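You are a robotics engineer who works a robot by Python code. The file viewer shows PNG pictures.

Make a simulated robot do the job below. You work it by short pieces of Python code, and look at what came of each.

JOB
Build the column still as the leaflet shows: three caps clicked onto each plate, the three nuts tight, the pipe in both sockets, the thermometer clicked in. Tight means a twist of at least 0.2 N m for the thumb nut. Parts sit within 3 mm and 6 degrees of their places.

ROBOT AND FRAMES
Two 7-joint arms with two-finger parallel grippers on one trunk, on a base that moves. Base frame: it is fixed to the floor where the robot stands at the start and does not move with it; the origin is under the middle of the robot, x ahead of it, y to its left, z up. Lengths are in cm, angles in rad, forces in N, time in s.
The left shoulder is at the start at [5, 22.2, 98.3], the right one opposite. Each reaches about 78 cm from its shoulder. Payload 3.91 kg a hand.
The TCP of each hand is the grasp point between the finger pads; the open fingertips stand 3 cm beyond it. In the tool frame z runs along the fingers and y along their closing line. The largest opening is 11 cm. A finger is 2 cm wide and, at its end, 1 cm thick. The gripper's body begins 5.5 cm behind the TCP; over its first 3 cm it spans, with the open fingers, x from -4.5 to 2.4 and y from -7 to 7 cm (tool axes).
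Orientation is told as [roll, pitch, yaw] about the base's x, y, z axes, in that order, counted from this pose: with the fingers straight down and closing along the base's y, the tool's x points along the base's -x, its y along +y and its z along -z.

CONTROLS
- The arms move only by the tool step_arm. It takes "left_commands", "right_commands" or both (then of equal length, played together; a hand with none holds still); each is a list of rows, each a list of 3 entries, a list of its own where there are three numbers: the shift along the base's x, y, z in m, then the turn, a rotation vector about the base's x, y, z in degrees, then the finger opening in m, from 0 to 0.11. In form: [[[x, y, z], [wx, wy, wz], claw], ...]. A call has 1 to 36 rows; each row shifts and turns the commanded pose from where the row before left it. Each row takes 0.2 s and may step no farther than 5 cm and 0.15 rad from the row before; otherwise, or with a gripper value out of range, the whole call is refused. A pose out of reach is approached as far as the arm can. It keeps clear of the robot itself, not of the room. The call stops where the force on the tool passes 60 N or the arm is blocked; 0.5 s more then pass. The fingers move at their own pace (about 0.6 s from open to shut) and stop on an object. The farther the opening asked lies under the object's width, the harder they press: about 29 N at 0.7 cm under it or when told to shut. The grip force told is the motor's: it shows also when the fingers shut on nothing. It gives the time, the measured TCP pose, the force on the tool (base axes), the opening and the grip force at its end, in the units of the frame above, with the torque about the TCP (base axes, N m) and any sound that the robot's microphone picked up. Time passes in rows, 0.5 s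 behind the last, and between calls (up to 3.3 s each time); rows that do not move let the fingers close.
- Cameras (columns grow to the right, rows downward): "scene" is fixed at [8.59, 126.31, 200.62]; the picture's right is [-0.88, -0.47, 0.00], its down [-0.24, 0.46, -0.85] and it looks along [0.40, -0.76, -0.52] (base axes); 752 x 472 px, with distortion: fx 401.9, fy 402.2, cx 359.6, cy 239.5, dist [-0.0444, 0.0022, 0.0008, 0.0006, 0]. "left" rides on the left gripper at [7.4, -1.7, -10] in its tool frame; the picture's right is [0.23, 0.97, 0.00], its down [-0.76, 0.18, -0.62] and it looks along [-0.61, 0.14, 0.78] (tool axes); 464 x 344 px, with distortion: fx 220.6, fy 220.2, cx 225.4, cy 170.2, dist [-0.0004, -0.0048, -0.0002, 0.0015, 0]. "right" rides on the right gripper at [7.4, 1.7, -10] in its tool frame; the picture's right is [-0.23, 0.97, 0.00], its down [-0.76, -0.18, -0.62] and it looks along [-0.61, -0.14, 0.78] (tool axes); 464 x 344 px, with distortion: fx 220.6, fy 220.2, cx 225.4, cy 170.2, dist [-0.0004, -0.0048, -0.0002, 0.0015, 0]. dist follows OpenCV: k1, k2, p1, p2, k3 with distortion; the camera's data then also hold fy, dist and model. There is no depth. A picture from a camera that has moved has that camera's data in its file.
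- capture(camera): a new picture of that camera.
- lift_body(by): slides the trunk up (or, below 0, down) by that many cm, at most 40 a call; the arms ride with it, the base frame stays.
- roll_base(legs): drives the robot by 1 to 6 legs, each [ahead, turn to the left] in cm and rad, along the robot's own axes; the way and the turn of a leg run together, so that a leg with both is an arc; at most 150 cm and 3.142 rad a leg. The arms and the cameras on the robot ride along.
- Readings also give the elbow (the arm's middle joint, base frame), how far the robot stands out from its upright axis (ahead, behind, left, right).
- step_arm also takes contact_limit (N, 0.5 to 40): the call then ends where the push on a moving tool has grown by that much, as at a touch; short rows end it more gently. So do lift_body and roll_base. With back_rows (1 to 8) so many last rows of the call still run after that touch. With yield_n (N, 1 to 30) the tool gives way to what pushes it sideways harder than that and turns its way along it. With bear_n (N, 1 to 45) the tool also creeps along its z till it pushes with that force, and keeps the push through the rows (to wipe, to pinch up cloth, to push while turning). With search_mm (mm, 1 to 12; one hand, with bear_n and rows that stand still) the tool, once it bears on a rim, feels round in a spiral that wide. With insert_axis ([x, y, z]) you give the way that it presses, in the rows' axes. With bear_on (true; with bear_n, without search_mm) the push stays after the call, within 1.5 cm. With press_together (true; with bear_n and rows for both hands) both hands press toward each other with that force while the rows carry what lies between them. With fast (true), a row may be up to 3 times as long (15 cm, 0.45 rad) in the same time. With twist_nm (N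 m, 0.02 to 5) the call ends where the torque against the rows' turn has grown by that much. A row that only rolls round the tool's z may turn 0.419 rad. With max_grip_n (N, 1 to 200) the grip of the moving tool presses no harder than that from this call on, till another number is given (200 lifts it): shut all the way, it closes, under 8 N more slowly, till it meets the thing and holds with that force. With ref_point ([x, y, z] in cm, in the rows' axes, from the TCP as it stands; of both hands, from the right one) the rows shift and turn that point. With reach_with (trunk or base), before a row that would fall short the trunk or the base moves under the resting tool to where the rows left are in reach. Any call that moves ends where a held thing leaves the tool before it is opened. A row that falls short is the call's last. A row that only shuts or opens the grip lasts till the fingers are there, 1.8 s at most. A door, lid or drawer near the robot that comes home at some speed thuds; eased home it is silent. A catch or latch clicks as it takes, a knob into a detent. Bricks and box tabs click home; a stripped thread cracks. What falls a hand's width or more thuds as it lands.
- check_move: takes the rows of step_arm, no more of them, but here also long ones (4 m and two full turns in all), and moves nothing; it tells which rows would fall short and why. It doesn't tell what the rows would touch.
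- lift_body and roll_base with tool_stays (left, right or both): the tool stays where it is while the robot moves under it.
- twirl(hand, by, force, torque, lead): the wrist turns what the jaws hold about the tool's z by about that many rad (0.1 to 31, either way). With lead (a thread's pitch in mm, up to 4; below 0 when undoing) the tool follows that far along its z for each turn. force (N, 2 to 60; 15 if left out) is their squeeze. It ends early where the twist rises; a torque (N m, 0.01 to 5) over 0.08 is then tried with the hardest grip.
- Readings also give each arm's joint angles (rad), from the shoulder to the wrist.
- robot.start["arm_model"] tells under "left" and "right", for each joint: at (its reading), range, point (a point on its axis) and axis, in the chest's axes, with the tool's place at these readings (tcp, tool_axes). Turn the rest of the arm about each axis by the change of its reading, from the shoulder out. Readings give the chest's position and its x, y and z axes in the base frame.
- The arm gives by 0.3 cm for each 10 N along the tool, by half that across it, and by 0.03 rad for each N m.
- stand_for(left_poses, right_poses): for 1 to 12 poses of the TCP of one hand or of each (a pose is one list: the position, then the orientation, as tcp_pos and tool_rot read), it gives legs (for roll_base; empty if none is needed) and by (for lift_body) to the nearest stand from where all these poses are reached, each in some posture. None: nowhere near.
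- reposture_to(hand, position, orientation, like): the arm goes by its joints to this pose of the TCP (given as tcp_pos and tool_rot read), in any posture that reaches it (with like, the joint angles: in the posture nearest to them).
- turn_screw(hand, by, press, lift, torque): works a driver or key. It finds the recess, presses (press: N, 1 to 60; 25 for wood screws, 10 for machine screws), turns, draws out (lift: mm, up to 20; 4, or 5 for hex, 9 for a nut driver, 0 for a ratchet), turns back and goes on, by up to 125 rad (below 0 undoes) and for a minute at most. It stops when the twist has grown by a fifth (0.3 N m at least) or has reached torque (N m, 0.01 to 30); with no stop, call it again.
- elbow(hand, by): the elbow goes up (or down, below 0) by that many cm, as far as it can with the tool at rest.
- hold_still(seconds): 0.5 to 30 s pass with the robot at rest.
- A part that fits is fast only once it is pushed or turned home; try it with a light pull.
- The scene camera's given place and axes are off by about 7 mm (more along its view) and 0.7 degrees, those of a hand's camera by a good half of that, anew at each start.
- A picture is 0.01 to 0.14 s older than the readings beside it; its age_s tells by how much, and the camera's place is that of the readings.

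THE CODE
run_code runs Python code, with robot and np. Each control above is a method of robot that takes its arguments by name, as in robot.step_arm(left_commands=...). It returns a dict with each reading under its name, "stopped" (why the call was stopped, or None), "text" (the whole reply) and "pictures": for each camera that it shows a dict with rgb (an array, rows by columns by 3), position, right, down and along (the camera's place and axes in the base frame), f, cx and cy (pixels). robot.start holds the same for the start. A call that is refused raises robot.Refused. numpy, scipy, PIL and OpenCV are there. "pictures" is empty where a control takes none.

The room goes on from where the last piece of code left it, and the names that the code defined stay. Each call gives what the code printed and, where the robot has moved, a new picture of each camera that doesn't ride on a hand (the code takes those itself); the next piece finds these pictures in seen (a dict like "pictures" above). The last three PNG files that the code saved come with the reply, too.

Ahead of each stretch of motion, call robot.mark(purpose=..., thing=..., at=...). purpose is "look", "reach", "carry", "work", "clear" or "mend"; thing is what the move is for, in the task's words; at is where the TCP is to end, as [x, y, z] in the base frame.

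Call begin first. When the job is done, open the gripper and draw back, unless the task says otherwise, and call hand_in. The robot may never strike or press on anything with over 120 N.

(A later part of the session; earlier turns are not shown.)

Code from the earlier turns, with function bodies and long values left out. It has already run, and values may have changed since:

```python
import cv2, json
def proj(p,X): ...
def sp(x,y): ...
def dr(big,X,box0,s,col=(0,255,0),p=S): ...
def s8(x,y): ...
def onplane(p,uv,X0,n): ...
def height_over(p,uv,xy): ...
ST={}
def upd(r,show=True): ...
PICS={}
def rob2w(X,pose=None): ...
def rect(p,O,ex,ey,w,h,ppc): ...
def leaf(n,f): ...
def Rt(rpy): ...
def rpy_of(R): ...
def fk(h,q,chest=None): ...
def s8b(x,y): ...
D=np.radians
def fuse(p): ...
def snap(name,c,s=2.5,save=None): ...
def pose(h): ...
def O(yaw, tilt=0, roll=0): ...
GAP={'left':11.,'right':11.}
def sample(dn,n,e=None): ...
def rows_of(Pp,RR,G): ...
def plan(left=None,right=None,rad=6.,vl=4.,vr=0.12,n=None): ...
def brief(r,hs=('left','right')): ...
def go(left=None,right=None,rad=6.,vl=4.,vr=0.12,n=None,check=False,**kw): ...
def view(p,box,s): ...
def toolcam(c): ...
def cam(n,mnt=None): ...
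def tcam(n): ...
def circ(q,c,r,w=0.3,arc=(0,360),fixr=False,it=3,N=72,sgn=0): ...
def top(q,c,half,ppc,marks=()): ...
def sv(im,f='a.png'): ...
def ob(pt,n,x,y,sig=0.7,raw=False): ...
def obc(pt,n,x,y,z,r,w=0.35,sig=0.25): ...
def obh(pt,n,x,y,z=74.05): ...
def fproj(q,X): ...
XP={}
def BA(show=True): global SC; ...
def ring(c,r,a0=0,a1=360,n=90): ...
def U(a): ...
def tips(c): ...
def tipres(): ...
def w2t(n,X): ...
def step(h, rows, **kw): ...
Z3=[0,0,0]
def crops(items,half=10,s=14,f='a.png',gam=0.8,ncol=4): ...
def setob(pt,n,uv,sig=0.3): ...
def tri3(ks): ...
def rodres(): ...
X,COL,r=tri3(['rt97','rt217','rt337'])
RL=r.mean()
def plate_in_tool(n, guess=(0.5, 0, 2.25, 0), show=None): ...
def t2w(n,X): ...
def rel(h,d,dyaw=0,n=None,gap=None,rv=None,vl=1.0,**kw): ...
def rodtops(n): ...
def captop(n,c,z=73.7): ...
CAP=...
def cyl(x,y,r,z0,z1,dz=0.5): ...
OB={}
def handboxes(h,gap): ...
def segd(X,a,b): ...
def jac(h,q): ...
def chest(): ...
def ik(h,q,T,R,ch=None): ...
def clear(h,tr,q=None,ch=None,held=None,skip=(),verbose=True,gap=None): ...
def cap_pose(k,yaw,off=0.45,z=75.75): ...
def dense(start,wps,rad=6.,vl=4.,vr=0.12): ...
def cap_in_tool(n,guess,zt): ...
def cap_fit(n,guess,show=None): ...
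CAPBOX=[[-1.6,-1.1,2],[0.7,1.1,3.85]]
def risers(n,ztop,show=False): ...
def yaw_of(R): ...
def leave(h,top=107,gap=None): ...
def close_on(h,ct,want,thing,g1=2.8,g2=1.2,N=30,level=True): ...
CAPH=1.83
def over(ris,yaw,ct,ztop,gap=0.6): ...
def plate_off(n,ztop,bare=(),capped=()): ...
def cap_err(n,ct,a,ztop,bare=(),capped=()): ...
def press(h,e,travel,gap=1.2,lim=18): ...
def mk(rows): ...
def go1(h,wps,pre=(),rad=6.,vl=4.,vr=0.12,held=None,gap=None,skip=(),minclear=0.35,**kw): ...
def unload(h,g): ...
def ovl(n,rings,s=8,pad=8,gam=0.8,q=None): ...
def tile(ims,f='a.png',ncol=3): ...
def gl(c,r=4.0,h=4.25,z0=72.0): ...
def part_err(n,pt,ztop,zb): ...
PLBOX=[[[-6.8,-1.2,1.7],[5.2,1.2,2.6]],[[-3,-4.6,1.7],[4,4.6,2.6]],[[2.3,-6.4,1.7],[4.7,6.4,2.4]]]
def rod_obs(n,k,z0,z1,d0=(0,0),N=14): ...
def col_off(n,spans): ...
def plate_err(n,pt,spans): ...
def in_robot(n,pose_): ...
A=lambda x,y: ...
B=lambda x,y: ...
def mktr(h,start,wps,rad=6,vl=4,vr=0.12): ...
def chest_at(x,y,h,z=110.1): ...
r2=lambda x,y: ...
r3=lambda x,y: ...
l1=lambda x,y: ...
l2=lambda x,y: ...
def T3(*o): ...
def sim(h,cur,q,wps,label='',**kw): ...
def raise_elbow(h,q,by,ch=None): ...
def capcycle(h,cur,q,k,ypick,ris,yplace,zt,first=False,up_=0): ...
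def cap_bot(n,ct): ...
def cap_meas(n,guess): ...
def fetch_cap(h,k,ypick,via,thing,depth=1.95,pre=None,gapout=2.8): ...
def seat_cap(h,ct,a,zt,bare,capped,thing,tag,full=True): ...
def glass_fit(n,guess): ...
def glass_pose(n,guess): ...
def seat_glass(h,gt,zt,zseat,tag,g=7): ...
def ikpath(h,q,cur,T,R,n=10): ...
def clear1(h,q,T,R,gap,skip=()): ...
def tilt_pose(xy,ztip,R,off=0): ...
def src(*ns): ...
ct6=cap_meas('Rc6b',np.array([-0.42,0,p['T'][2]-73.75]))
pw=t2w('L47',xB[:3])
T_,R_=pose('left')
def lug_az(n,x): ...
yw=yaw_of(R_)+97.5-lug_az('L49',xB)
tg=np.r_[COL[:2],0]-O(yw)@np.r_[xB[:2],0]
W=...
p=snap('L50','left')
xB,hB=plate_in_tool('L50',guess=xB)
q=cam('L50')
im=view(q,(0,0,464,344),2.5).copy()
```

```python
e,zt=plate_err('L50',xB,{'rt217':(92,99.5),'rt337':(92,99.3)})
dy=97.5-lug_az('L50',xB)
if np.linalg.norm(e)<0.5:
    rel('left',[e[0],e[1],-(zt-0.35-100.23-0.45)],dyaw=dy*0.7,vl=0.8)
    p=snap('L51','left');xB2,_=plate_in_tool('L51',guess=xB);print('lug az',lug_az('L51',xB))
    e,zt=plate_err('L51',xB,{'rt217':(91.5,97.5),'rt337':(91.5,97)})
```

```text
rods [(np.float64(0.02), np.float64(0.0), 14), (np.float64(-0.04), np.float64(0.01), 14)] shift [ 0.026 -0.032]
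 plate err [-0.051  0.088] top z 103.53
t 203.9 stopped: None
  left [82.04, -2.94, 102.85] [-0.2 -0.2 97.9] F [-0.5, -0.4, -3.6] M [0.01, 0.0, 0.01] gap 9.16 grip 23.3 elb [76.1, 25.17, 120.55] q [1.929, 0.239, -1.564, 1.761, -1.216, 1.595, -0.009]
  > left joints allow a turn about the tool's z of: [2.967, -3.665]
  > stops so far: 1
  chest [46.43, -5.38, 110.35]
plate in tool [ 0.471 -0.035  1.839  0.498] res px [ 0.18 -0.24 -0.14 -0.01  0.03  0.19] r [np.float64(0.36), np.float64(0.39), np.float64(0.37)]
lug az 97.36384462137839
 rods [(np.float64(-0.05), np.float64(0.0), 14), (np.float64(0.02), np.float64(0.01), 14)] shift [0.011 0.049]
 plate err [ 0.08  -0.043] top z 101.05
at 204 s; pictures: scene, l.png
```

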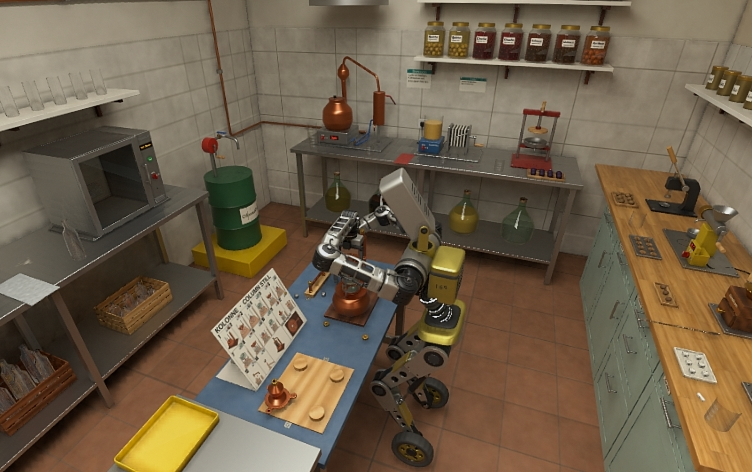

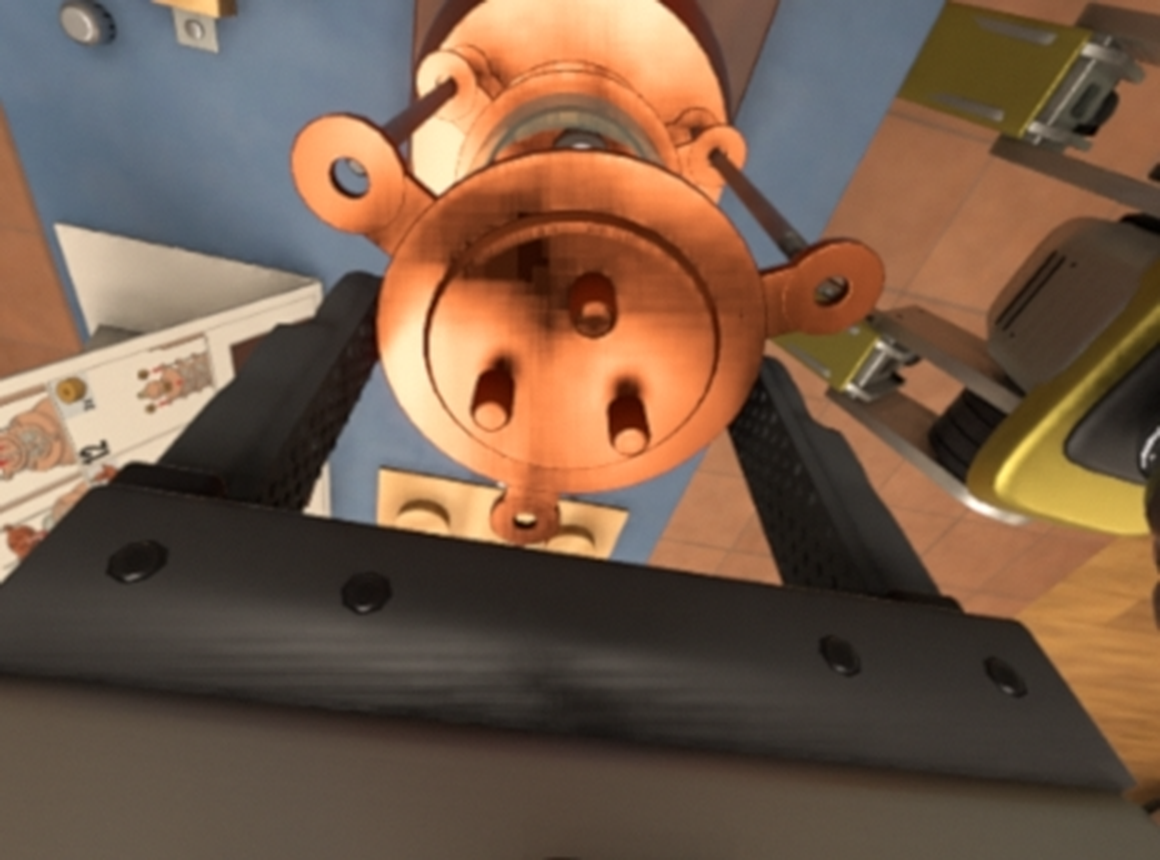

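```python
r=step('left',[([e[0]*0.9,e[1]*0.9,-0.15],[0,0,0.1],8.3)]+[([0,0,-0.25],Z3,8.3)]*6,contact_limit=6)
p=snap('L52','left');print('lug az',lug_az('L52',xB))
e,zt=plate_err('L52',xB,{'rt217':(91.5,96),'rt337':(91.5,95.5)})
```

```text
t 205.7 stopped: None
  left [82.22, -2.86, 101.31] [-0.1 -0.2 97.9] F [-0.3, -0.5, -3.4] M [0.05, 0.03, 0.01] gap 9.16 grip 23.7 elb [76.13, 25.38, 119.54] q [1.901, 0.241, -1.588, 1.777, -1.248, 1.569, -0.003]
  > left joints allow a turn about the tool's z of: [2.967, -3.665]
  > stops so far: 1
  chest [46.43, -5.39, 110.34]
lug az 97.35764865323127
 rods [(np.float64(-0.11), np.float64(0.0), 14), (np.float64(0.07), np.float64(0.01), 14)] shift [-0.002  0.118]
 plate err [-0.093 -0.077] top z 99.53
at 206 s; pictures: scene, l.png
```

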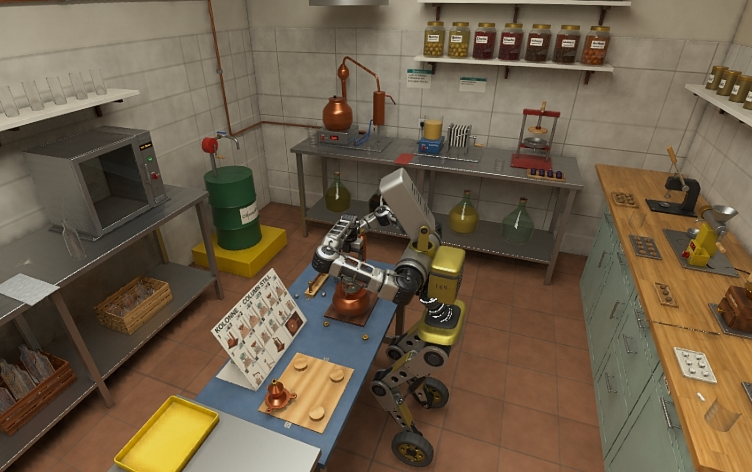

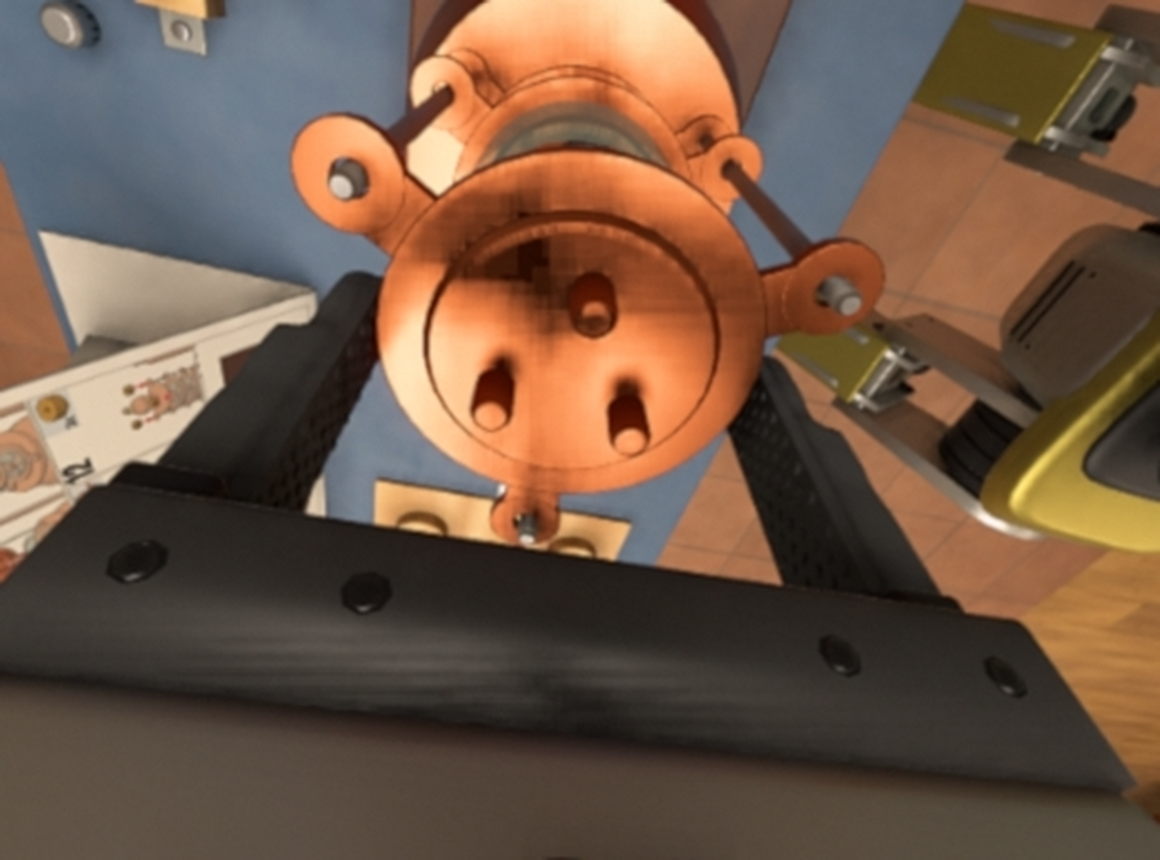

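```python
f=rodtops('L52');print('hole mid',hB[1:].mean(0))
R_=PICS['L52']['R'];e2=(R_@np.r_[(f.mean(0)-hB[1:].mean(0))[:2],0])[:2];print('err by tips',e2)
ee=(e+e2)/2
n=int(np.ceil((zt-94.7)/0.45))
r=step('left',[([ee[0]*0.9,ee[1]*0.9,-0.15],Z3,8.3)]+[([0,0,-(zt-0.15-94.6)/n],Z3,8.3)]*n+[([0,0,-0.15],Z3,8.3)]*7,contact_limit=7)
p=snap('L53','left');xB2,_=plate_in_tool('L53',guess=xB);print(t2w('L53',xB2[:3]))
```

```text
rod tops in tool [[3.498, 5.278, 1.046], [3.587, -5.126, 1.06]] mid [3.542 0.076 1.053] yaw 0.49
hole mid [ 3.47373376 -0.009146    1.83792751]
err by tips [-0.07454846 -0.079563  ]
t 210.2 stopped: stopped in row 19 (left hand): the force on the tool changed by as much as was asked; the commanded pose now lies on the row's line, as far along as the tool got
  left [82.0, -3.0, 95.97] [ 0.  -0.2 97.9] F [0.9, -0.7, -1.7] M [0.0, 0.03, 0.01] gap 9.16 grip 23.3 elb [76.76, 25.13, 117.73] q [1.829, 0.237, -1.677, 1.824, -1.339, 1.468, 0.024]
  > left joints allow a turn about the tool's z of: [2.967, -3.665]
  > stops so far: 1
  > stopped in row 19 (left hand): the force on the tool changed by as much as was asked; the commanded pose now lies on the row's line, as far along as the tool got
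  chest [46.44, -5.51, 110.17]
plate in tool [ 0.463 -0.037  1.8    0.523] res px [ 0.14 -0.13 -0.09 -0.03 -0.    0.12] r [np.float64(0.39), np.float64(0.39), np.float64(0.39)]
[82.17133207 -3.43498606 94.07185184]
at 210 s; pictures: scene, l.png
```

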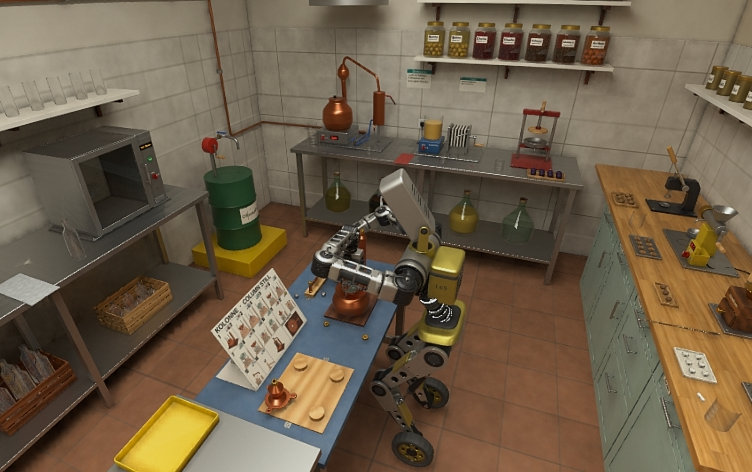

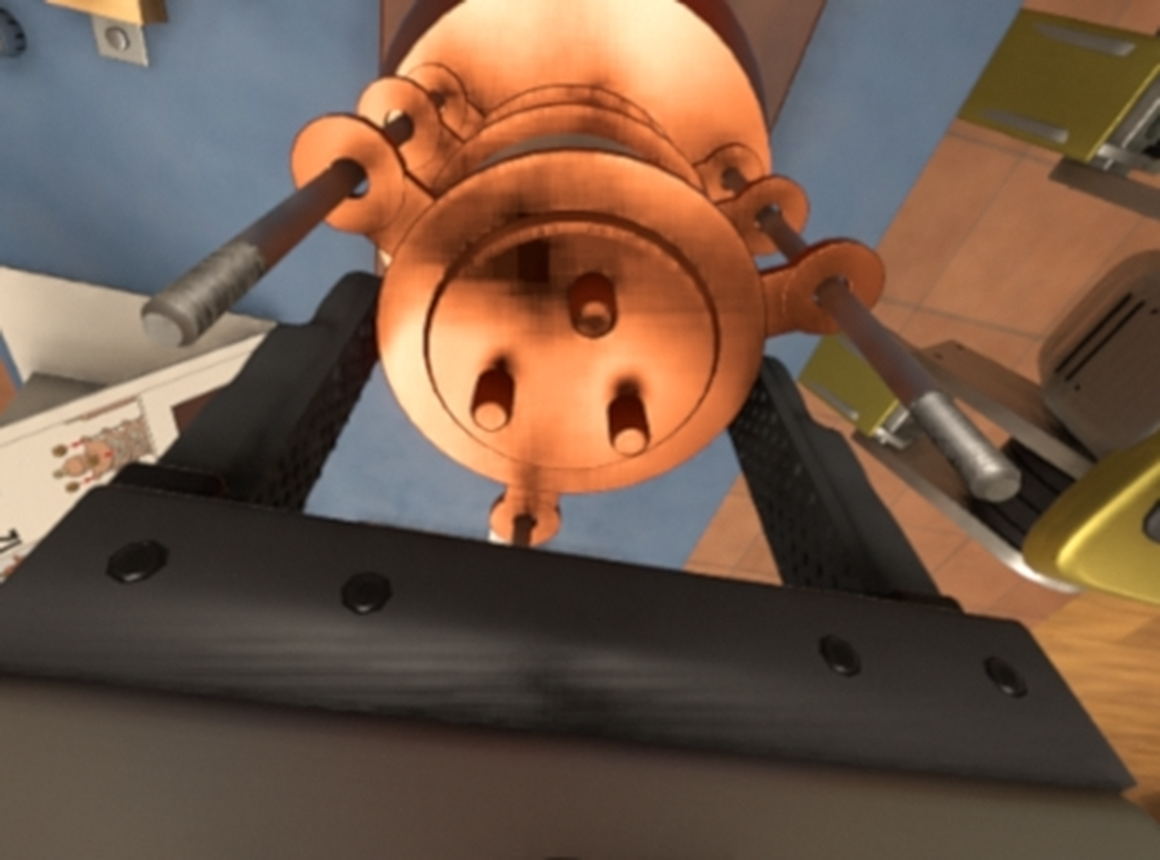

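```python
robot.mark(purpose='clear',thing='third plate',at=pose('left')[0].tolist())
r=step('left',[(Z3,Z3,10.2),(Z3,Z3,10.2)])
p=snap('L54','left');xB3,_=plate_in_tool('L54',guess=xB);pw=t2w('L54',xB3[:3]);print(pw,lug_az('L54',xB3))
f=rodtops('L54');print('plate below rod tops',xB3[2]-f[:,2].mean())
d=col_off('L54',{'rt217':(95,100),'rt337':(95,100)})
rs=risers('L54',pw[2]+1.56)
```

```text
t 210.9 stopped: None
  left [82.01, -3.0, 95.97] [ 0.  -0.2 97.9] F [0.1, 0.2, -0.1] M [-0.01, 0.02, 0.0] gap 10.17 grip 0.1 elb [76.76, 25.13, 117.73] q [1.829, 0.237, -1.677, 1.824, -1.339, 1.468, 0.024]
  > left_mean force: [0.16, -0.01, -0.52]
  > right_mean force: [-0.08, 0.18, 0.13]
  > left joints allow a turn about the tool's z of: [2.967, -3.665]
  > stops so far: 1
  chest [46.42, -5.51, 110.18]
plate in tool [ 0.456 -0.033  1.813  0.558] res px [ 0.1  -0.05 -0.05 -0.03 -0.02  0.07] r [np.float64(0.39), np.float64(0.39), np.float64(0.39)]
[82.1715772  -3.43425743 94.05884653] 97.32064536329348
rod tops in tool [[3.483, 5.068, -4.344], [3.516, -5.337, -4.341]] mid [ 3.499 -0.134 -4.343] yaw 0.18
plate below rod tops 6.155402581357562
 rods [(np.float64(-0.02), np.float64(0.025), 14), (np.float64(0.04), np.float64(0.01), 14)] shift [-0.026  0.032]
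 riser 277.5 [-0.116  0.081  0.   ] r 0.335 rms 0.012
 riser 37.5 [-0.11   0.071  0.   ] r 0.346 rms 0.004
 riser 157.5 [-0.113  0.088  0.   ] r 0.359 rms 0.007
at 211 s; pictures: scene, l.png
```

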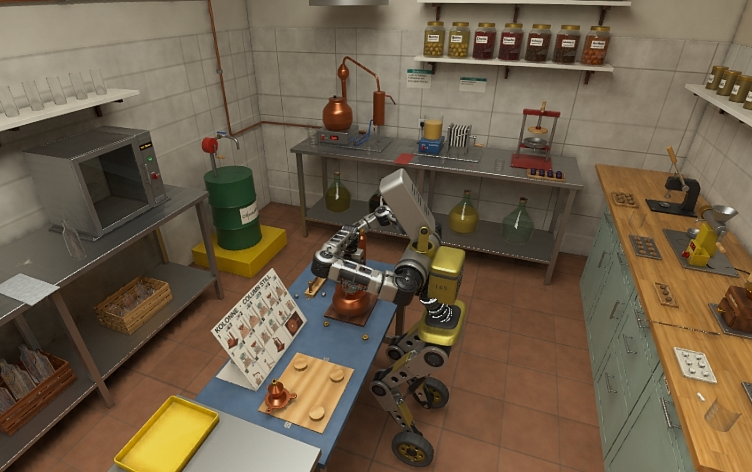

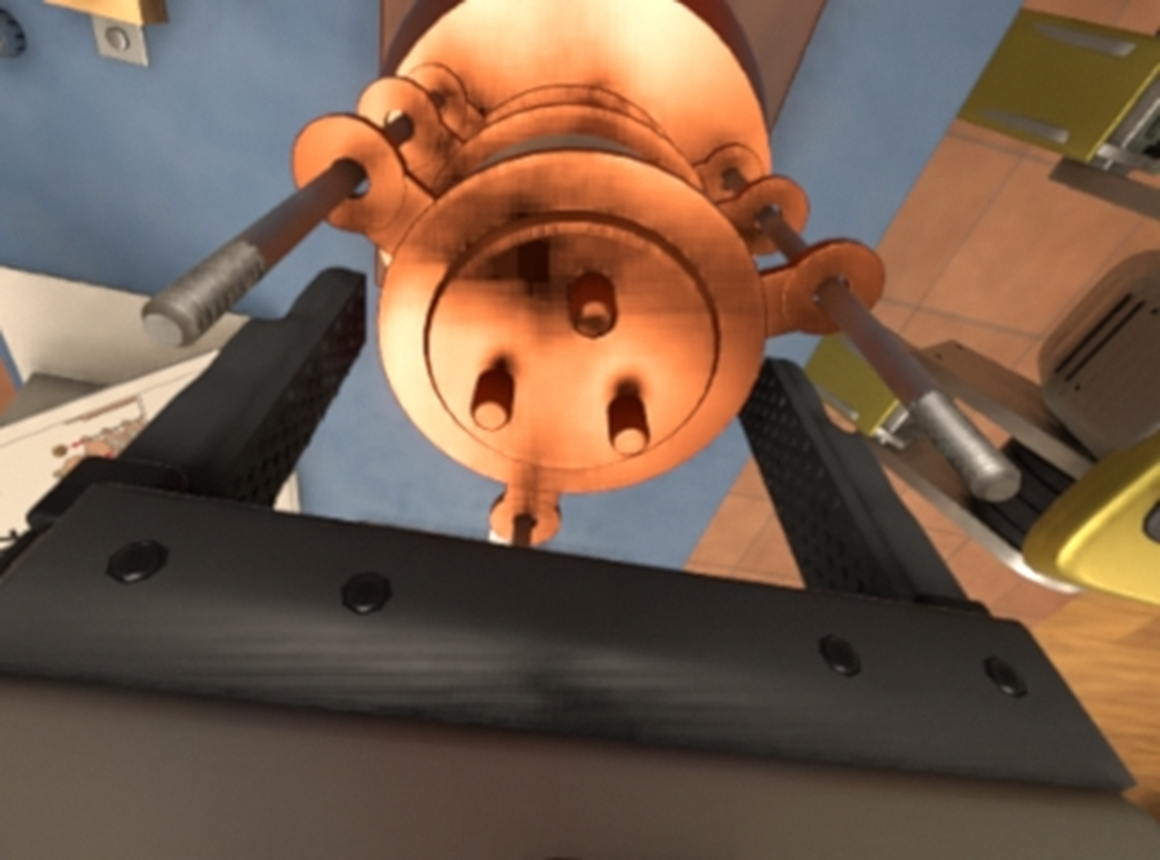

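```python
q=cam('L54');res={}
for nm,z in(('p3',94.06),('p2',89.4),('p1',84.8)):
    cs=[]
    for k,az in(('rt217',217.5),('rt337',337.5)):
        c=np.r_[XP[k][:2],z]
        arc={'p3':(az-110,az+110)}.get(nm,(217.5+20,217.5+150) if k=='rt217' else (337.5-150,337.5-20))
        f=circ(q,c,1.25,0.3,arc=arc,fixr=(nm!='p3')) if nm=='p3' else circ(q,c,rl,0.3,arc=arc,fixr=True)
        if nm=='p3': rl=f[1]
        cs.append(f[0]);print(nm,k,(f[0]-c).round(2),round(f[1],2),round(f[2],3))
    k_=RL*np.sqrt(3)/np.linalg.norm(cs[0]-cs[1]);m=q['position']+(np.mean(cs,0)-q['position'])*k_;print(nm,'z',m.round(2))
```

```text
p3 rt217 [-0.01  0.06  0.  ] 1.16 0.024
p3 rt337 [-0.14  0.07  0.  ] 1.09 0.006
p3 z [82.55 -6.39 93.93]
p2 rt217 [ 0.04 -0.01  0.  ] 1.09 0.024
p2 rt337 [-0.04 -0.03  0.  ] 1.09 0.028
p2 z [82.64 -6.49 89.27]
p1 rt217 [0.1  0.07 0.  ] 1.09 0.007
p1 rt337 [-0.03  0.09  0.  ] 1.09 0.017
p1 z [82.66 -6.37 84.55]
at 211 s; pictures: none, as the robot has not moved
```

```python
RT3=95.6;RIS={a:np.r_[rs[a][0][:2]-d,RT3] for a in rs};PC=np.mean([v[:2] for v in RIS.values()],0);print(RIS,PC)
TILT={'left':0.,'right':0.}
def Qof(t): return O(0).T@O(0,t)
_snap2=snap;_tcam=tcam;_w2t=w2t;_t2w=t2w
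def snap(name,c,s=2.5,save=None):
    p=_snap2(name,c,s=s,save=save)
    if c!='scene': p['Q']=Qof(TILT[c])
    return p
def tcam(n):
    q=_tcam(n);Q=PICS[n].get('Q',np.eye(3))
    for k in('position','right','down','along'): q[k]=Q@q[k]
    return q
def w2t(n,X): return _w2t(n,X)@PICS[n].get('Q',np.eye(3)).T
def t2w(n,X): return _t2w(n,np.array(X)@PICS[n].get('Q',np.eye(3)))
def capwant(t,ztip,off=0.4): return np.array([3*np.sin(D(-t))-off,0,3*np.cos(D(t))-(73.75-ztip)])
def at_pose(X,yaw,ct): return np.array(X)-O(yaw)@np.array(ct)
print(Qof(-30)@[0,0,3])
OB['stack']=(np.vstack([ring(np.r_[COL[:2],z],4.65,n=60) for z in np.linspace(84.5,94.05,6)]+[ring(np.r_[XP[k][:2],z],1.15,n=12) for k in('rt97','rt217','rt337') for z in(84.8,89.4,94.05)]),0)
OB.pop('cap6',None)
cur=(*pose('left'),GAP['left']);q=np.array(ST['left_joint angles'])
for yw,tl in((137,-30),(145,-30),(150,-30),(140,-27),(130,-28)):
    w4=capwant(tl,72.85);tg=at_pose(np.r_[CAP[4],73.75],yw,w4);R4=O(yw,tl)
    L=leave('left',top=105.5)+[(np.array([94,-1,106.]),O(115,-10),6),(np.array([104,-1,95.]),O(yw,tl),4),(tg+[-1,0,9],R4,3.6),(tg+[0,0,2.5],R4,3.6),(tg,R4,3.4)]
    c2,q2=sim('left',cur,q,L,f'cap4 {yw} {tl}',skip=('cap4','table'));print('   final',clear1('left',q2,tg,R4,3.4,skip=('cap4',))[:5])
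```

```text
{277.5: array([82.47113855, -5.40055299, 95.6       ]), 37.5: array([83.72332744, -2.34203844, 95.6       ]), 157.5: array([80.46451158, -2.76270563, 95.6       ])} [82.21965919 -3.50176568]
[1.5        0.         2.59807621]
cap4 137 -30 19 left clear {'stack': (0.3, 0), 'rack': (1.1, 18), 'rt97': (1.2, 0), 'rt217': (1.3, 0), 'rt337': (1.3, 0), 'pipe': (1.7, 18), 'leaflet/arm': (2.8, 18), 'cond': (3.0, 1), 'leaflet': (3.6, 16)} ikerr 0.0002 q [ 1.25  0.01 -1.63  0.52 -1.46  0.78 -0.43] elbow [ 77.4  18.3 100.8]
   final [('rack', 1.1), ('pipe', 1.7), ('leaflet/arm', 2.8), ('leaflet', 3.7), ('table', 6.0)]
cap4 145 -30 19 left clear {'stack': (0.3, 0), 'rack': (0.9, 18), 'rt97': (1.2, 0), 'pipe': (1.2, 18), 'rt217': (1.3, 0), 'rt337': (1.3, 0), 'cond': (3.0, 1), 'leaflet': (3.6, 16), 'leaflet/arm': (4.2, 18)} ikerr 0.0002 q [ 1.28  0.04 -1.71  0.63 -1.56  0.72 -0.13] elbow [ 77.5  19.2 101.3]
   final [('rack', 1.0), ('pipe', 1.2), ('leaflet/arm', 4.2), ('leaflet', 4.7), ('table', 6.0)]
cap4 150 -30 20 left clear {'stack': (0.3, 0), 'rack': (0.8, 19), 'pipe': (0.9, 19), 'rt97': (1.2, 0), 'rt217': (1.3, 0), 'rt337': (1.3, 0), 'cond': (3.0, 1), 'leaflet': (3.8, 17), 'leaflet/arm': (5.1, 19)} ikerr 0.0002 q [ 1.29  0.04 -1.76  0.67 -1.62  0.71  0.05] elbow [ 77.6  19.3 101.6]
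   final [('rack', 0.8), ('pipe', 0.9), ('leaflet', 4.8), ('leaflet/arm', 5.1), ('table', 6.0)]
cap4 140 -27 19 left clear {'stack': (0.3, 0), 'rack': (1.0, 18), 'rt97': (1.2, 0), 'rt217': (1.3, 0), 'rt337': (1.3, 0), 'pipe': (1.5, 18), 'cond': (3.0, 1), 'leaflet/arm': (3.8, 18), 'leaflet': (4.0, 15)} ikerr 0.0002 q [ 1.27 -0.05 -1.66  0.45 -1.46  0.82 -0.37] elbow [ 77.5  16.7 101.2]
   final [('rack', 1.1), ('pipe', 1.5), ('leaflet/arm', 3.8), ('leaflet', 4.7), ('table', 6.4)]
cap4 130 -28 18 left clear {'stack': (0.3, 0), 'rack': (1.1, 17), 'rt97': (1.2, 0), 'rt217': (1.3, 0), 'rt337': (1.3, 0), 'leaflet/arm': (2.1, 17), 'pipe': (2.1, 17), 'cond': (3.0, 1), 'leaflet': (3.2, 17), 'rt97/arm': (5.1, 17), 'stack/arm': (5.6, 17)} ikerr 0.0003 q [ 1.25 -0.16 -1.54  0.15 -1.34  0.9  -0.82] elbow [ 77.2  13.2 101.1]
   final [('rack', 1.2), ('leaflet/arm', 2.1), ('pipe', 2.1), ('leaflet', 3.2), ('rt97/arm', 5.1)]
at 211 s; pictures: none, as the robot has not moved
```

```python
yw,tl=140,-30
w4=capwant(tl,72.85);tg4=at_pose(np.r_[CAP[4],73.75],yw,w4);R4=O(yw,tl)
L4=leave('left',top=105.5)+[(np.array([94,-1,106.]),O(115,-10),6),(np.array([104,-1,95.]),O(yw,tl),4),(tg4+[-1,0,9],R4,3.6),(tg4+[0,0,2.6],R4,3.4)]
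c2,q2=sim('left',cur,q,L4,'to cap4',skip=('cap4','table'))
go(left=L4+[(tg4,R4,3.4)],check=True)
c3,q3=sim('left',c2,q2,[(tg4,R4,3.4)],'down',skip=('cap4','table'))
pl=at_pose(RIS[157.5]+[0,0,CAPH+2.5],157.5,w4)
Lp=[(tg4+[0,0,8],R4,2.2),(np.array([101,-1,99.]),O(145,tl),2.2),(np.array([91,-2,106.]),O(152,tl),2.2),(pl+[0,0,4.5],O(157.5,tl),2.2),(pl,O(157.5,tl),2.2)]
c4,q4=sim('left',c3,q3,Lp,'carry',skip=('cap4','table'),held=[[-1.5,-1.1,1.5],[1.1,1.1,4.3]]);print(pl)
c5,q5=sim('left',c4,q4,[(pl-[0,0,2.5+1.15],O(157.5,tl),2.2)],'press',skip=('cap4','table'))
```

```text
to cap4 18 left clear {'stack': (0.3, 0), 'rt97': (1.2, 0), 'rt217': (1.3, 0), 'rt337': (1.3, 0), 'rack': (1.6, 17), 'pipe': (2.4, 16), 'cond': (3.0, 1), 'leaflet': (3.6, 15), 'leaflet/arm': (4.3, 17)} ikerr 0.0002 q [ 1.32  0.07 -1.68  0.68 -1.51  0.78 -0.24] elbow [ 77.7  20.3 102.5]
19 rows: every row is in reach
down 4 left clear {'rack': (1.1, 3), 'pipe': (1.6, 3), 'leaflet/arm': (3.4, 3), 'leaflet': (4.2, 3)} ikerr 0.0002 q [ 1.26  0.02 -1.66  0.57 -1.49  0.75 -0.32] elbow [ 77.4  18.8 100.9]
carry 16 left clear {'rack': (1.1, 0), 'pipe': (1.6, 0), 'rt97': (2.1, 15), 'rt217': (2.1, 15), 'rt337': (2.3, 12), 'leaflet/arm': (3.4, 0), 'leaflet': (3.8, 3), 'stack': (3.8, 15)} ikerr 0.0002 q [ 2.05  0.41 -1.66  2.29 -1.69  1.27  1.46] elbow [ 72.9  29.7 123. ]
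[ 79.44824409  -2.34175385 101.62807621]
press 4 left clear {'stack': (1.5, 3), 'rt97': (1.9, 3), 'rt217': (1.9, 1)} ikerr 0.0002 q [ 1.99  0.39 -1.74  2.32 -1.83  1.25  1.53] elbow [ 74.   29.1 121.3]
at 211 s; pictures: scene
```

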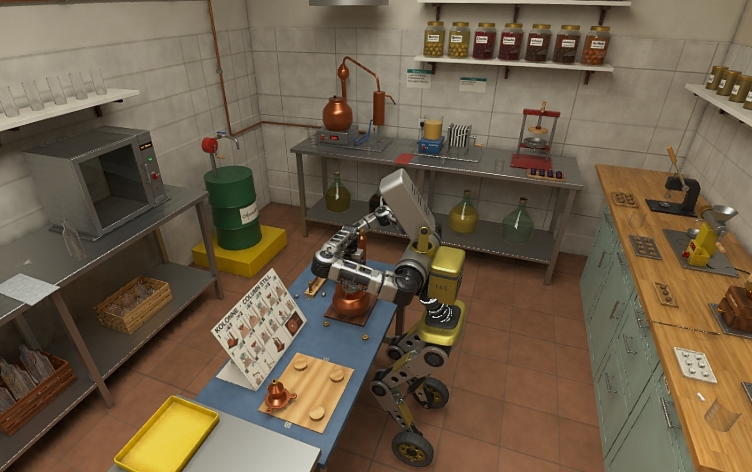

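```python
robot.mark(purpose='reach',thing='cap',at=tg4.tolist())
r=go1('left',L4,skip=('cap4','table'));TILT['left']=-30
p=snap('Lc4a','left');g=w2t('Lc4a',np.r_[CAP[4],73.75]);print(g)
ct4=cap_meas('Lc4a',g);print(ct4,t2w('Lc4a',ct4))
sv(ovl('Lc4a',[(ct4,0.8),(ct4+[0,0,CAPH],1.1,(255,0,0))],s=14,q=tcam('Lc4a')),'a.png')
```

```text
left clear {'stack': (0.3, 0), 'rt97': (1.2, 0), 'rt217': (1.3, 0), 'rt337': (1.3, 0), 'rack': (1.6, 17), 'pipe': (2.4, 16), 'cond': (3.0, 1), 'leaflet': (3.6, 15), 'leaflet/arm': (4.3, 17)} ikerr 0.0002 q [ 1.32  0.07 -1.68  0.68 -1.51  0.78 -0.24] elbow [ 77.7  20.3 102.5]
t 215.1 stopped: None
  left [109.83, 1.92, 77.93] [1.000e-01 3.000e+01 1.402e+02] F [0.3, -0.3, -0.7] M [0.01, 0.03, 0.02] gap 3.5 grip 0.0 elb [77.55, 20.5, 102.62] q [1.318, 0.079, -1.672, 0.7, -1.534, 0.785, -0.209]
  > left joints allow a turn about the tool's z of: [2.793, -3.142]
  > stops so far: 1
  chest [46.56, -5.62, 110.14]
[ 1.14913622 -0.1276715   4.12007599]
 cap top [ 1.208 -0.366  4.12 ] 0.8 0.006 bot [ 0.946 -0.154  5.95 ] 0.018
[ 1.17831443 -0.34240992  4.12007599] [110.96015651   1.4459925   73.7497939 ]
at 215 s; pictures: scene, l.png, a.png
```

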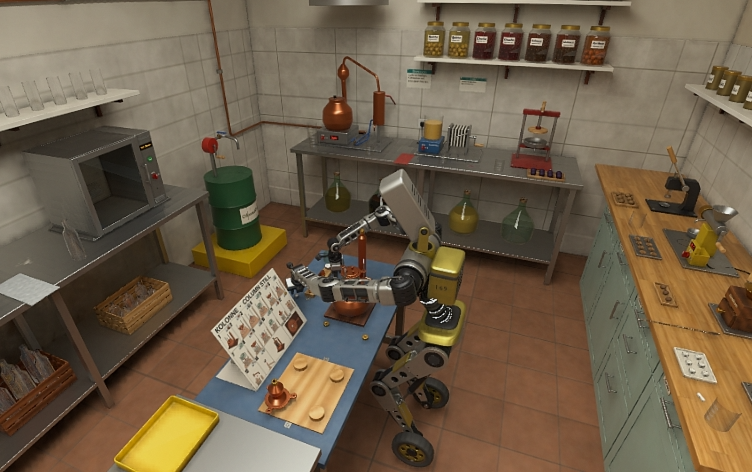

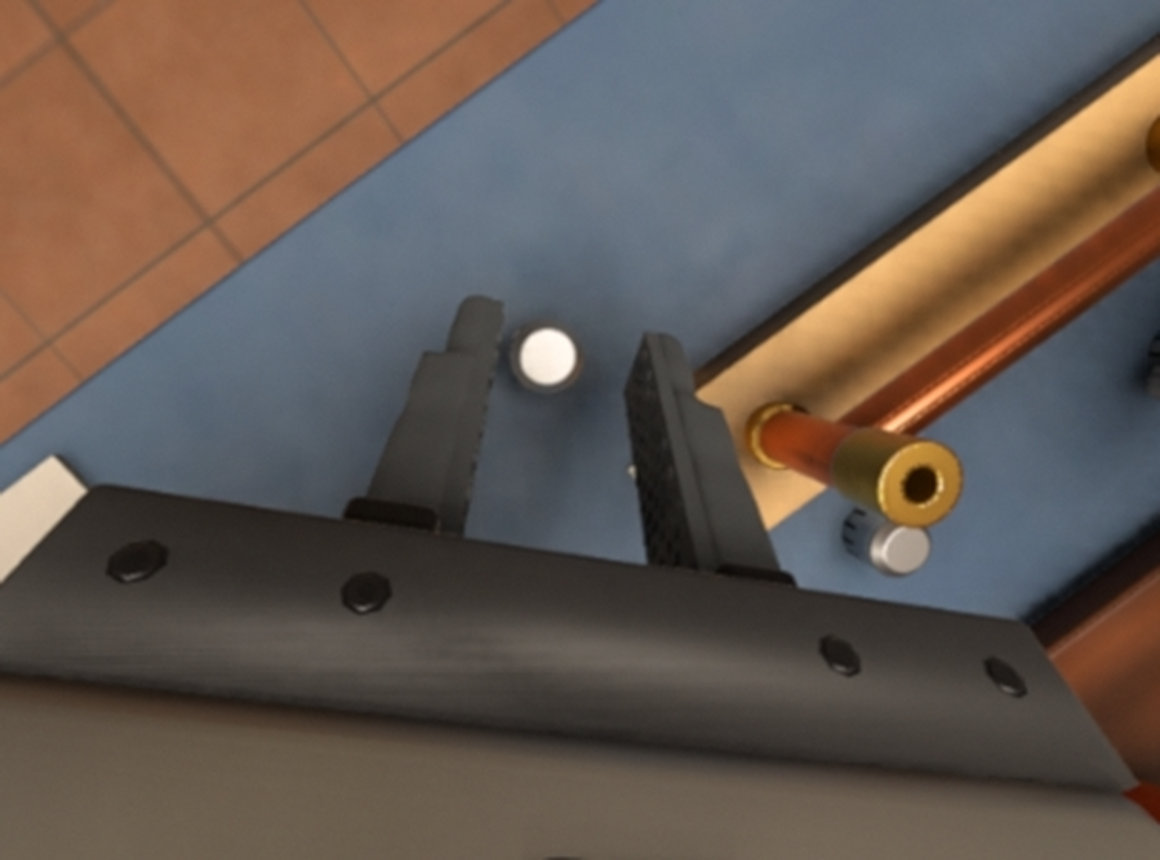

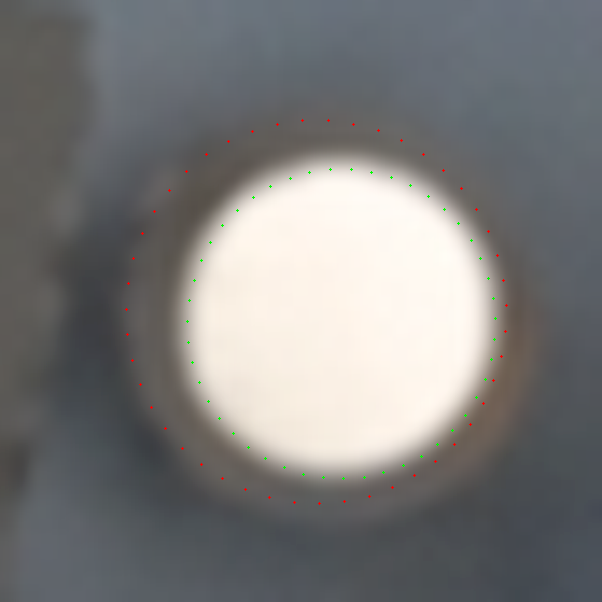

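```python
def cap_top(n,g,w=0.3):
    q=tcam(n);f=circ(q,g,0.82,w,sgn=0);f=circ(q,f[0],f[1],0.12);print(' cap top',f[0].round(3),round(f[1],3),round(f[2],3));return f[0]
ct4=cap_top('Lc4a',ct4);T_,R_=pose('left');d=R_@Qof(-30).T@(ct4-w4);print(d)
r=step('left',[([d[0],d[1],-0.5],Z3,3.3)]+[([0,0,(d[2]+0.5)/4],Z3,3.2)]*4,contact_limit=5)
p=snap('Lc4b','left');ct4=cap_top('Lc4b',np.r_[w4[:2],w2t('Lc4b',np.r_[CAP[4],73.75])[2]]);print(w4)
```

```text
cap top [ 1.208 -0.366  4.12 ] 0.8 0.006
[ 0.31468887  0.21173933 -2.4224027 ]
t 216.5 stopped: None
  left [110.17, 1.96, 75.56] [  0.   30.  140.1] F [0.0, 0.3, 0.4] M [-0.01, 0.01, -0.02] gap 3.23 grip 0.0 elb [77.47, 18.64, 100.68] q [1.265, 0.016, -1.644, 0.557, -1.503, 0.766, -0.325]
  > left joints allow a turn about the tool's z of: [2.618, -3.316]
  > stops so far: 1
  chest [46.57, -5.63, 110.13]
 cap top [1.035 0.055 1.791] 0.801 0.006
[1.1        0.         1.69807621]
at 217 s; pictures: scene, l.png
```

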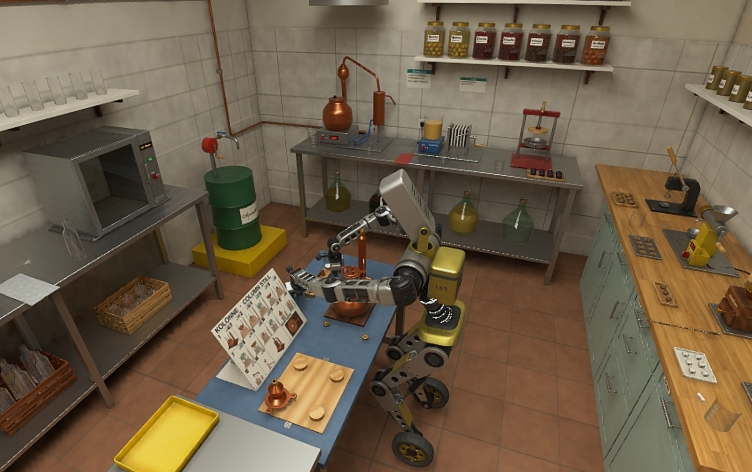

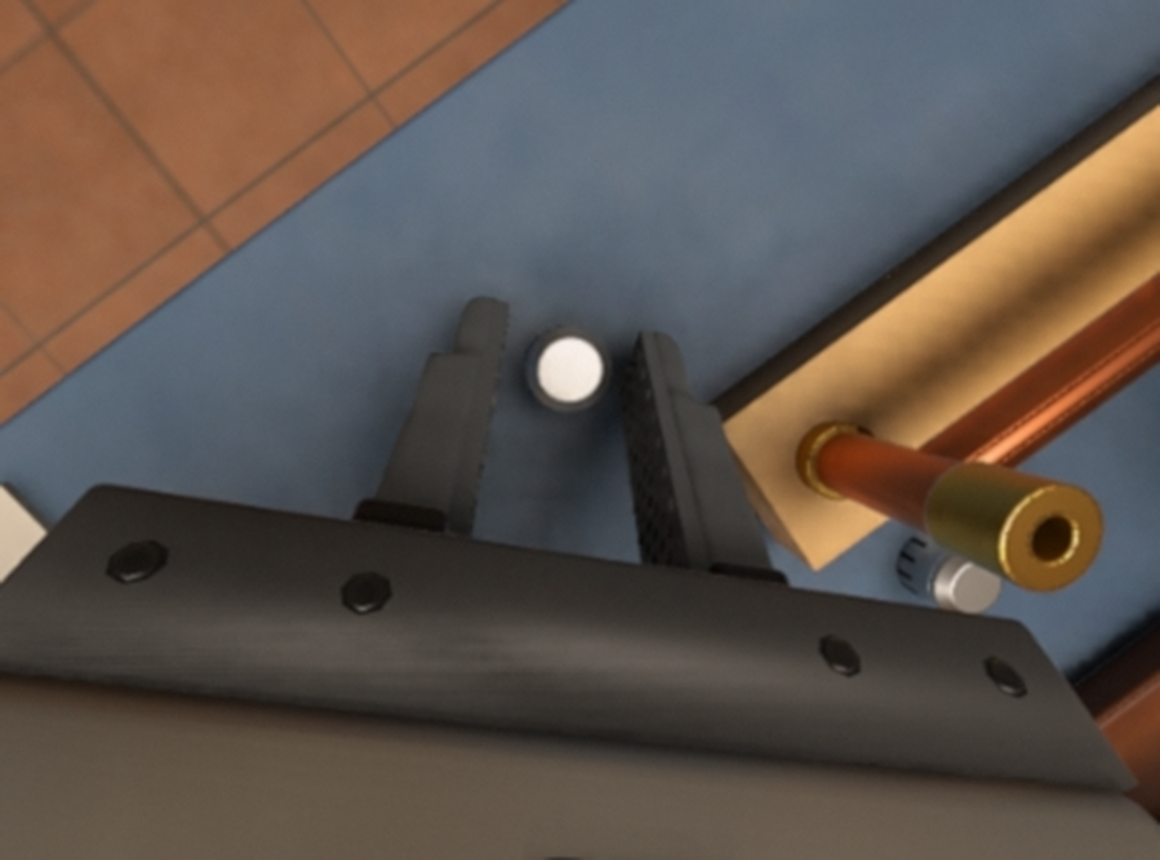

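```python
T_,R_=pose('left');d=R_@Qof(-30).T@(ct4-w4)
step('left',[(d,Z3,2.8),(Z3,Z3,1.2),(Z3,Z3,1.2)],max_grip_n=30)
p=snap('Lc4c','left',save=False);ct4=cap_top('Lc4c',np.r_[w4[:2],w2t('Lc4c',np.r_[CAP[4],73.75])[2]]);OB.pop('cap4',None)
T_,R_=pose('right');yp=-142.5;tg=over(RIS[37.5],yp,ct6,RT3,gap=1.6)
L=[(T_+[0,0,8],O(yp),1.2),(np.array([98,-17,102.]),O(yp),1.2),(np.array([92,-7,106.]),O(yp),1.2),(np.r_[tg[:2],106],O(yp),1.2),(tg,O(yp),1.2)]
c2,q2=sim('right',(T_,R_,2.2),np.array(ST['right_joint angles']),L,held=CAPBOX,gap=2.2,skip=('table',));print(tg)
```

```text
t 217.4 stopped: None
  left [110.34, 1.99, 75.72] [  0.   30.  140.1] F [1.0, 0.3, 0.6] M [0.01, 0.0, 0.01] gap 2.12 grip 25.6 elb [77.71, 18.43, 100.87] q [1.264, 0.014, -1.644, 0.553, -1.503, 0.764, -0.326]
  > left_mean force: [-0.03, -0.06, 0.72]
  > right_mean force: [-0.34, 0.06, 0.12]
  > left joints allow a turn about the tool's z of: [2.618, -3.316]
  > stops so far: 1
  chest [46.56, -5.62, 110.14]
 cap top [ 1.036 -0.019  1.855] 0.807 0.005
 16 right clear {'rt337': (1.5, 12), 'rt97': (1.9, 15), 'rack': (3.1, 0), 'stack': (3.4, 15), 'pipe': (4.3, 1), 'thermo': (4.8, 1), 'cond/arm': (4.9, 0), 'cond': (5.7, 8)} ikerr 0.0001 q [ 2.02  0.28 -1.74  1.75 -1.15  1.46  0.86] elbow [ 80.8 -30.7 122.4]
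[ 84.12376389  -2.07459234 101.04911661]
at 217 s; pictures: scene
```

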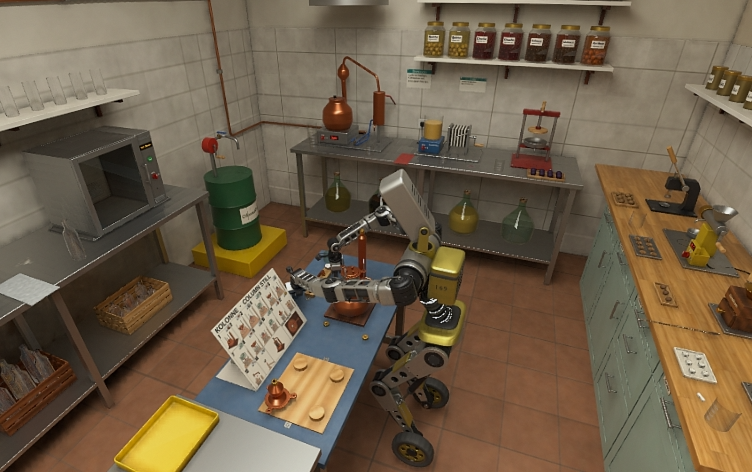

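```python
ct4=cap_top('Lc4c',np.r_[ct4[:2],1.75])
robot.mark(purpose='carry',thing='cap',at=(tg-[0,0,1.6]).tolist())
r=go1('right',L,held=CAPBOX,gap=2.2,skip=('table',))
p=snap('R61','right');c2=cap_meas('R61',ct6);e,hh=cap_err('R61',c2,37.5,RT3,bare=(277.5,157.5))
```

```text
cap top [ 1.04  -0.032  1.75 ] 0.801 0.005
right clear {'rt337': (1.5, 12), 'rt97': (1.9, 15), 'rack': (3.1, 0), 'stack': (3.4, 15), 'pipe': (4.3, 1), 'thermo': (4.8, 1), 'cond/arm': (4.9, 0), 'cond': (5.7, 8)} ikerr 0.0001 q [ 2.02  0.28 -1.74  1.75 -1.15  1.46  0.86] elbow [ 80.8 -30.7 122.4]
t 221.0 stopped: None
  right [84.01, -1.74, 100.85] [  -0.2    0.  -142.3] F [-0.3, -0.5, -0.2] M [-0.01, 0.0, 0.0] gap 2.11 grip 25.1 elb [81.11, -30.49, 121.98] q [2.002, 0.276, -1.728, 1.752, -1.166, 1.466, 0.869]
  > right joints allow a turn about the tool's z of: [2.793, -3.84]
  > stops so far: 1
  chest [46.37, -5.44, 110.17]
 cap top [-0.589 -0.006  2.019] 0.837 0.032 bot [-4.800e-01  2.000e-03  3.849e+00] 0.015
 riser 277.5 [-0.198  0.038] 0.406 0.018
 riser 157.5 [ 0.103 -0.022] 0.401 0.021
 err [ 0.069 -0.24 ] height over riser 1.52
at 221 s; pictures: scene, r.png
```

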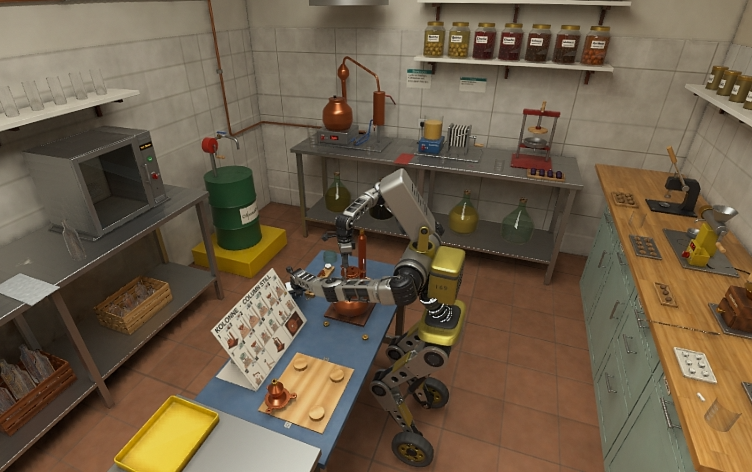

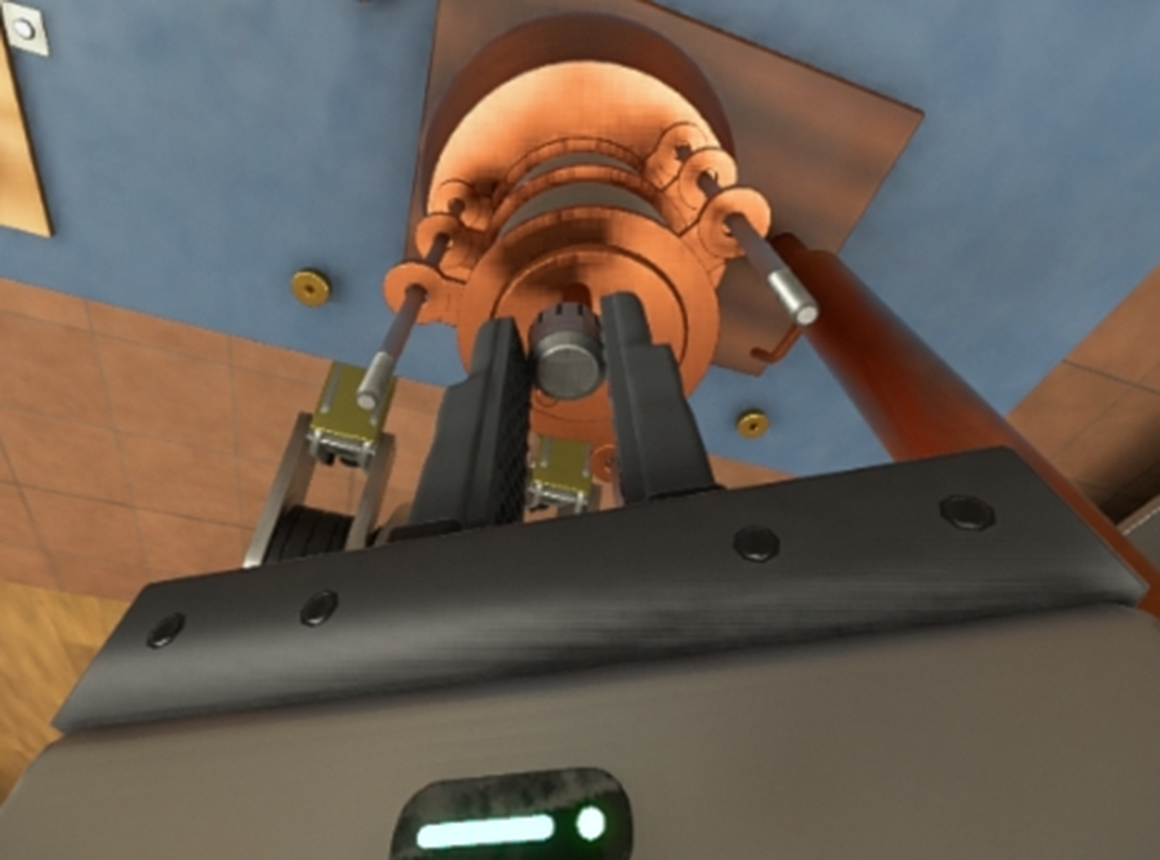

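```python
def cap_err2(n,ct,a,spans):
    d=col_off(n,spans);cw=t2w(n,ct);e=RIS[a][:2]+d-cw[:2];hh=cw[2]-CAPH-RT3;print(' err',e.round(3),'height over riser',round(hh,2));return e,hh
sp={'rt97':(95,99.8),'rt337':(95,99.8)};ct6[1]=-0.02
e,hh=cap_err2('R61',ct6,37.5,sp)
f=circ(cam('R61'),np.r_[PC,94.04],4.62,0.2,arc=(-30,110),fixr=True);print('rim',f[0][:2]-PC,f[2])
if np.linalg.norm(e)<0.6:
    rel('right',[e[0],e[1],-(hh-0.55)],vl=0.5)
    p=snap('R62','right');e,hh=cap_err2('R62',ct6,37.5,sp);f=circ(cam('R62'),np.r_[PC,94.04],4.62,0.2,arc=(-30,110),fixr=True);print('rim',f[0][:2]-PC,f[2])
```

```text
rods [(np.float64(0.025), np.float64(0.005), 14), (np.float64(0.06), np.float64(0.04), 14)] shift [ 0.052 -0.031]
 err [ 0.169 -0.305] height over riser 1.52
rim [-0.04658432 -0.02706469] 0.013791247999972467
t 222.2 stopped: None
  right [84.11, -2.24, 100.06] [-2.000e-01  1.000e-01 -1.424e+02] F [-0.2, -1.0, -0.1] M [0.02, -0.01, 0.0] gap 2.11 grip 25.2 elb [80.93, -30.9, 121.35] q [1.988, 0.293, -1.742, 1.77, -1.187, 1.45, 0.866]
  > right joints allow a turn about the tool's z of: [2.793, -3.84]
  > stops so far: 1
  chest [46.37, -5.44, 110.17]
 rods [(np.float64(0.06), np.float64(0.0), 14), (np.float64(0.0), np.float64(0.02), 14)] shift [-0.026 -0.057]
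 err [-0.053  0.206] height over riser 0.66
rim [-0.14805569 -0.06065596] 0.014649405347257375
at 222 s; pictures: scene, r.png
```

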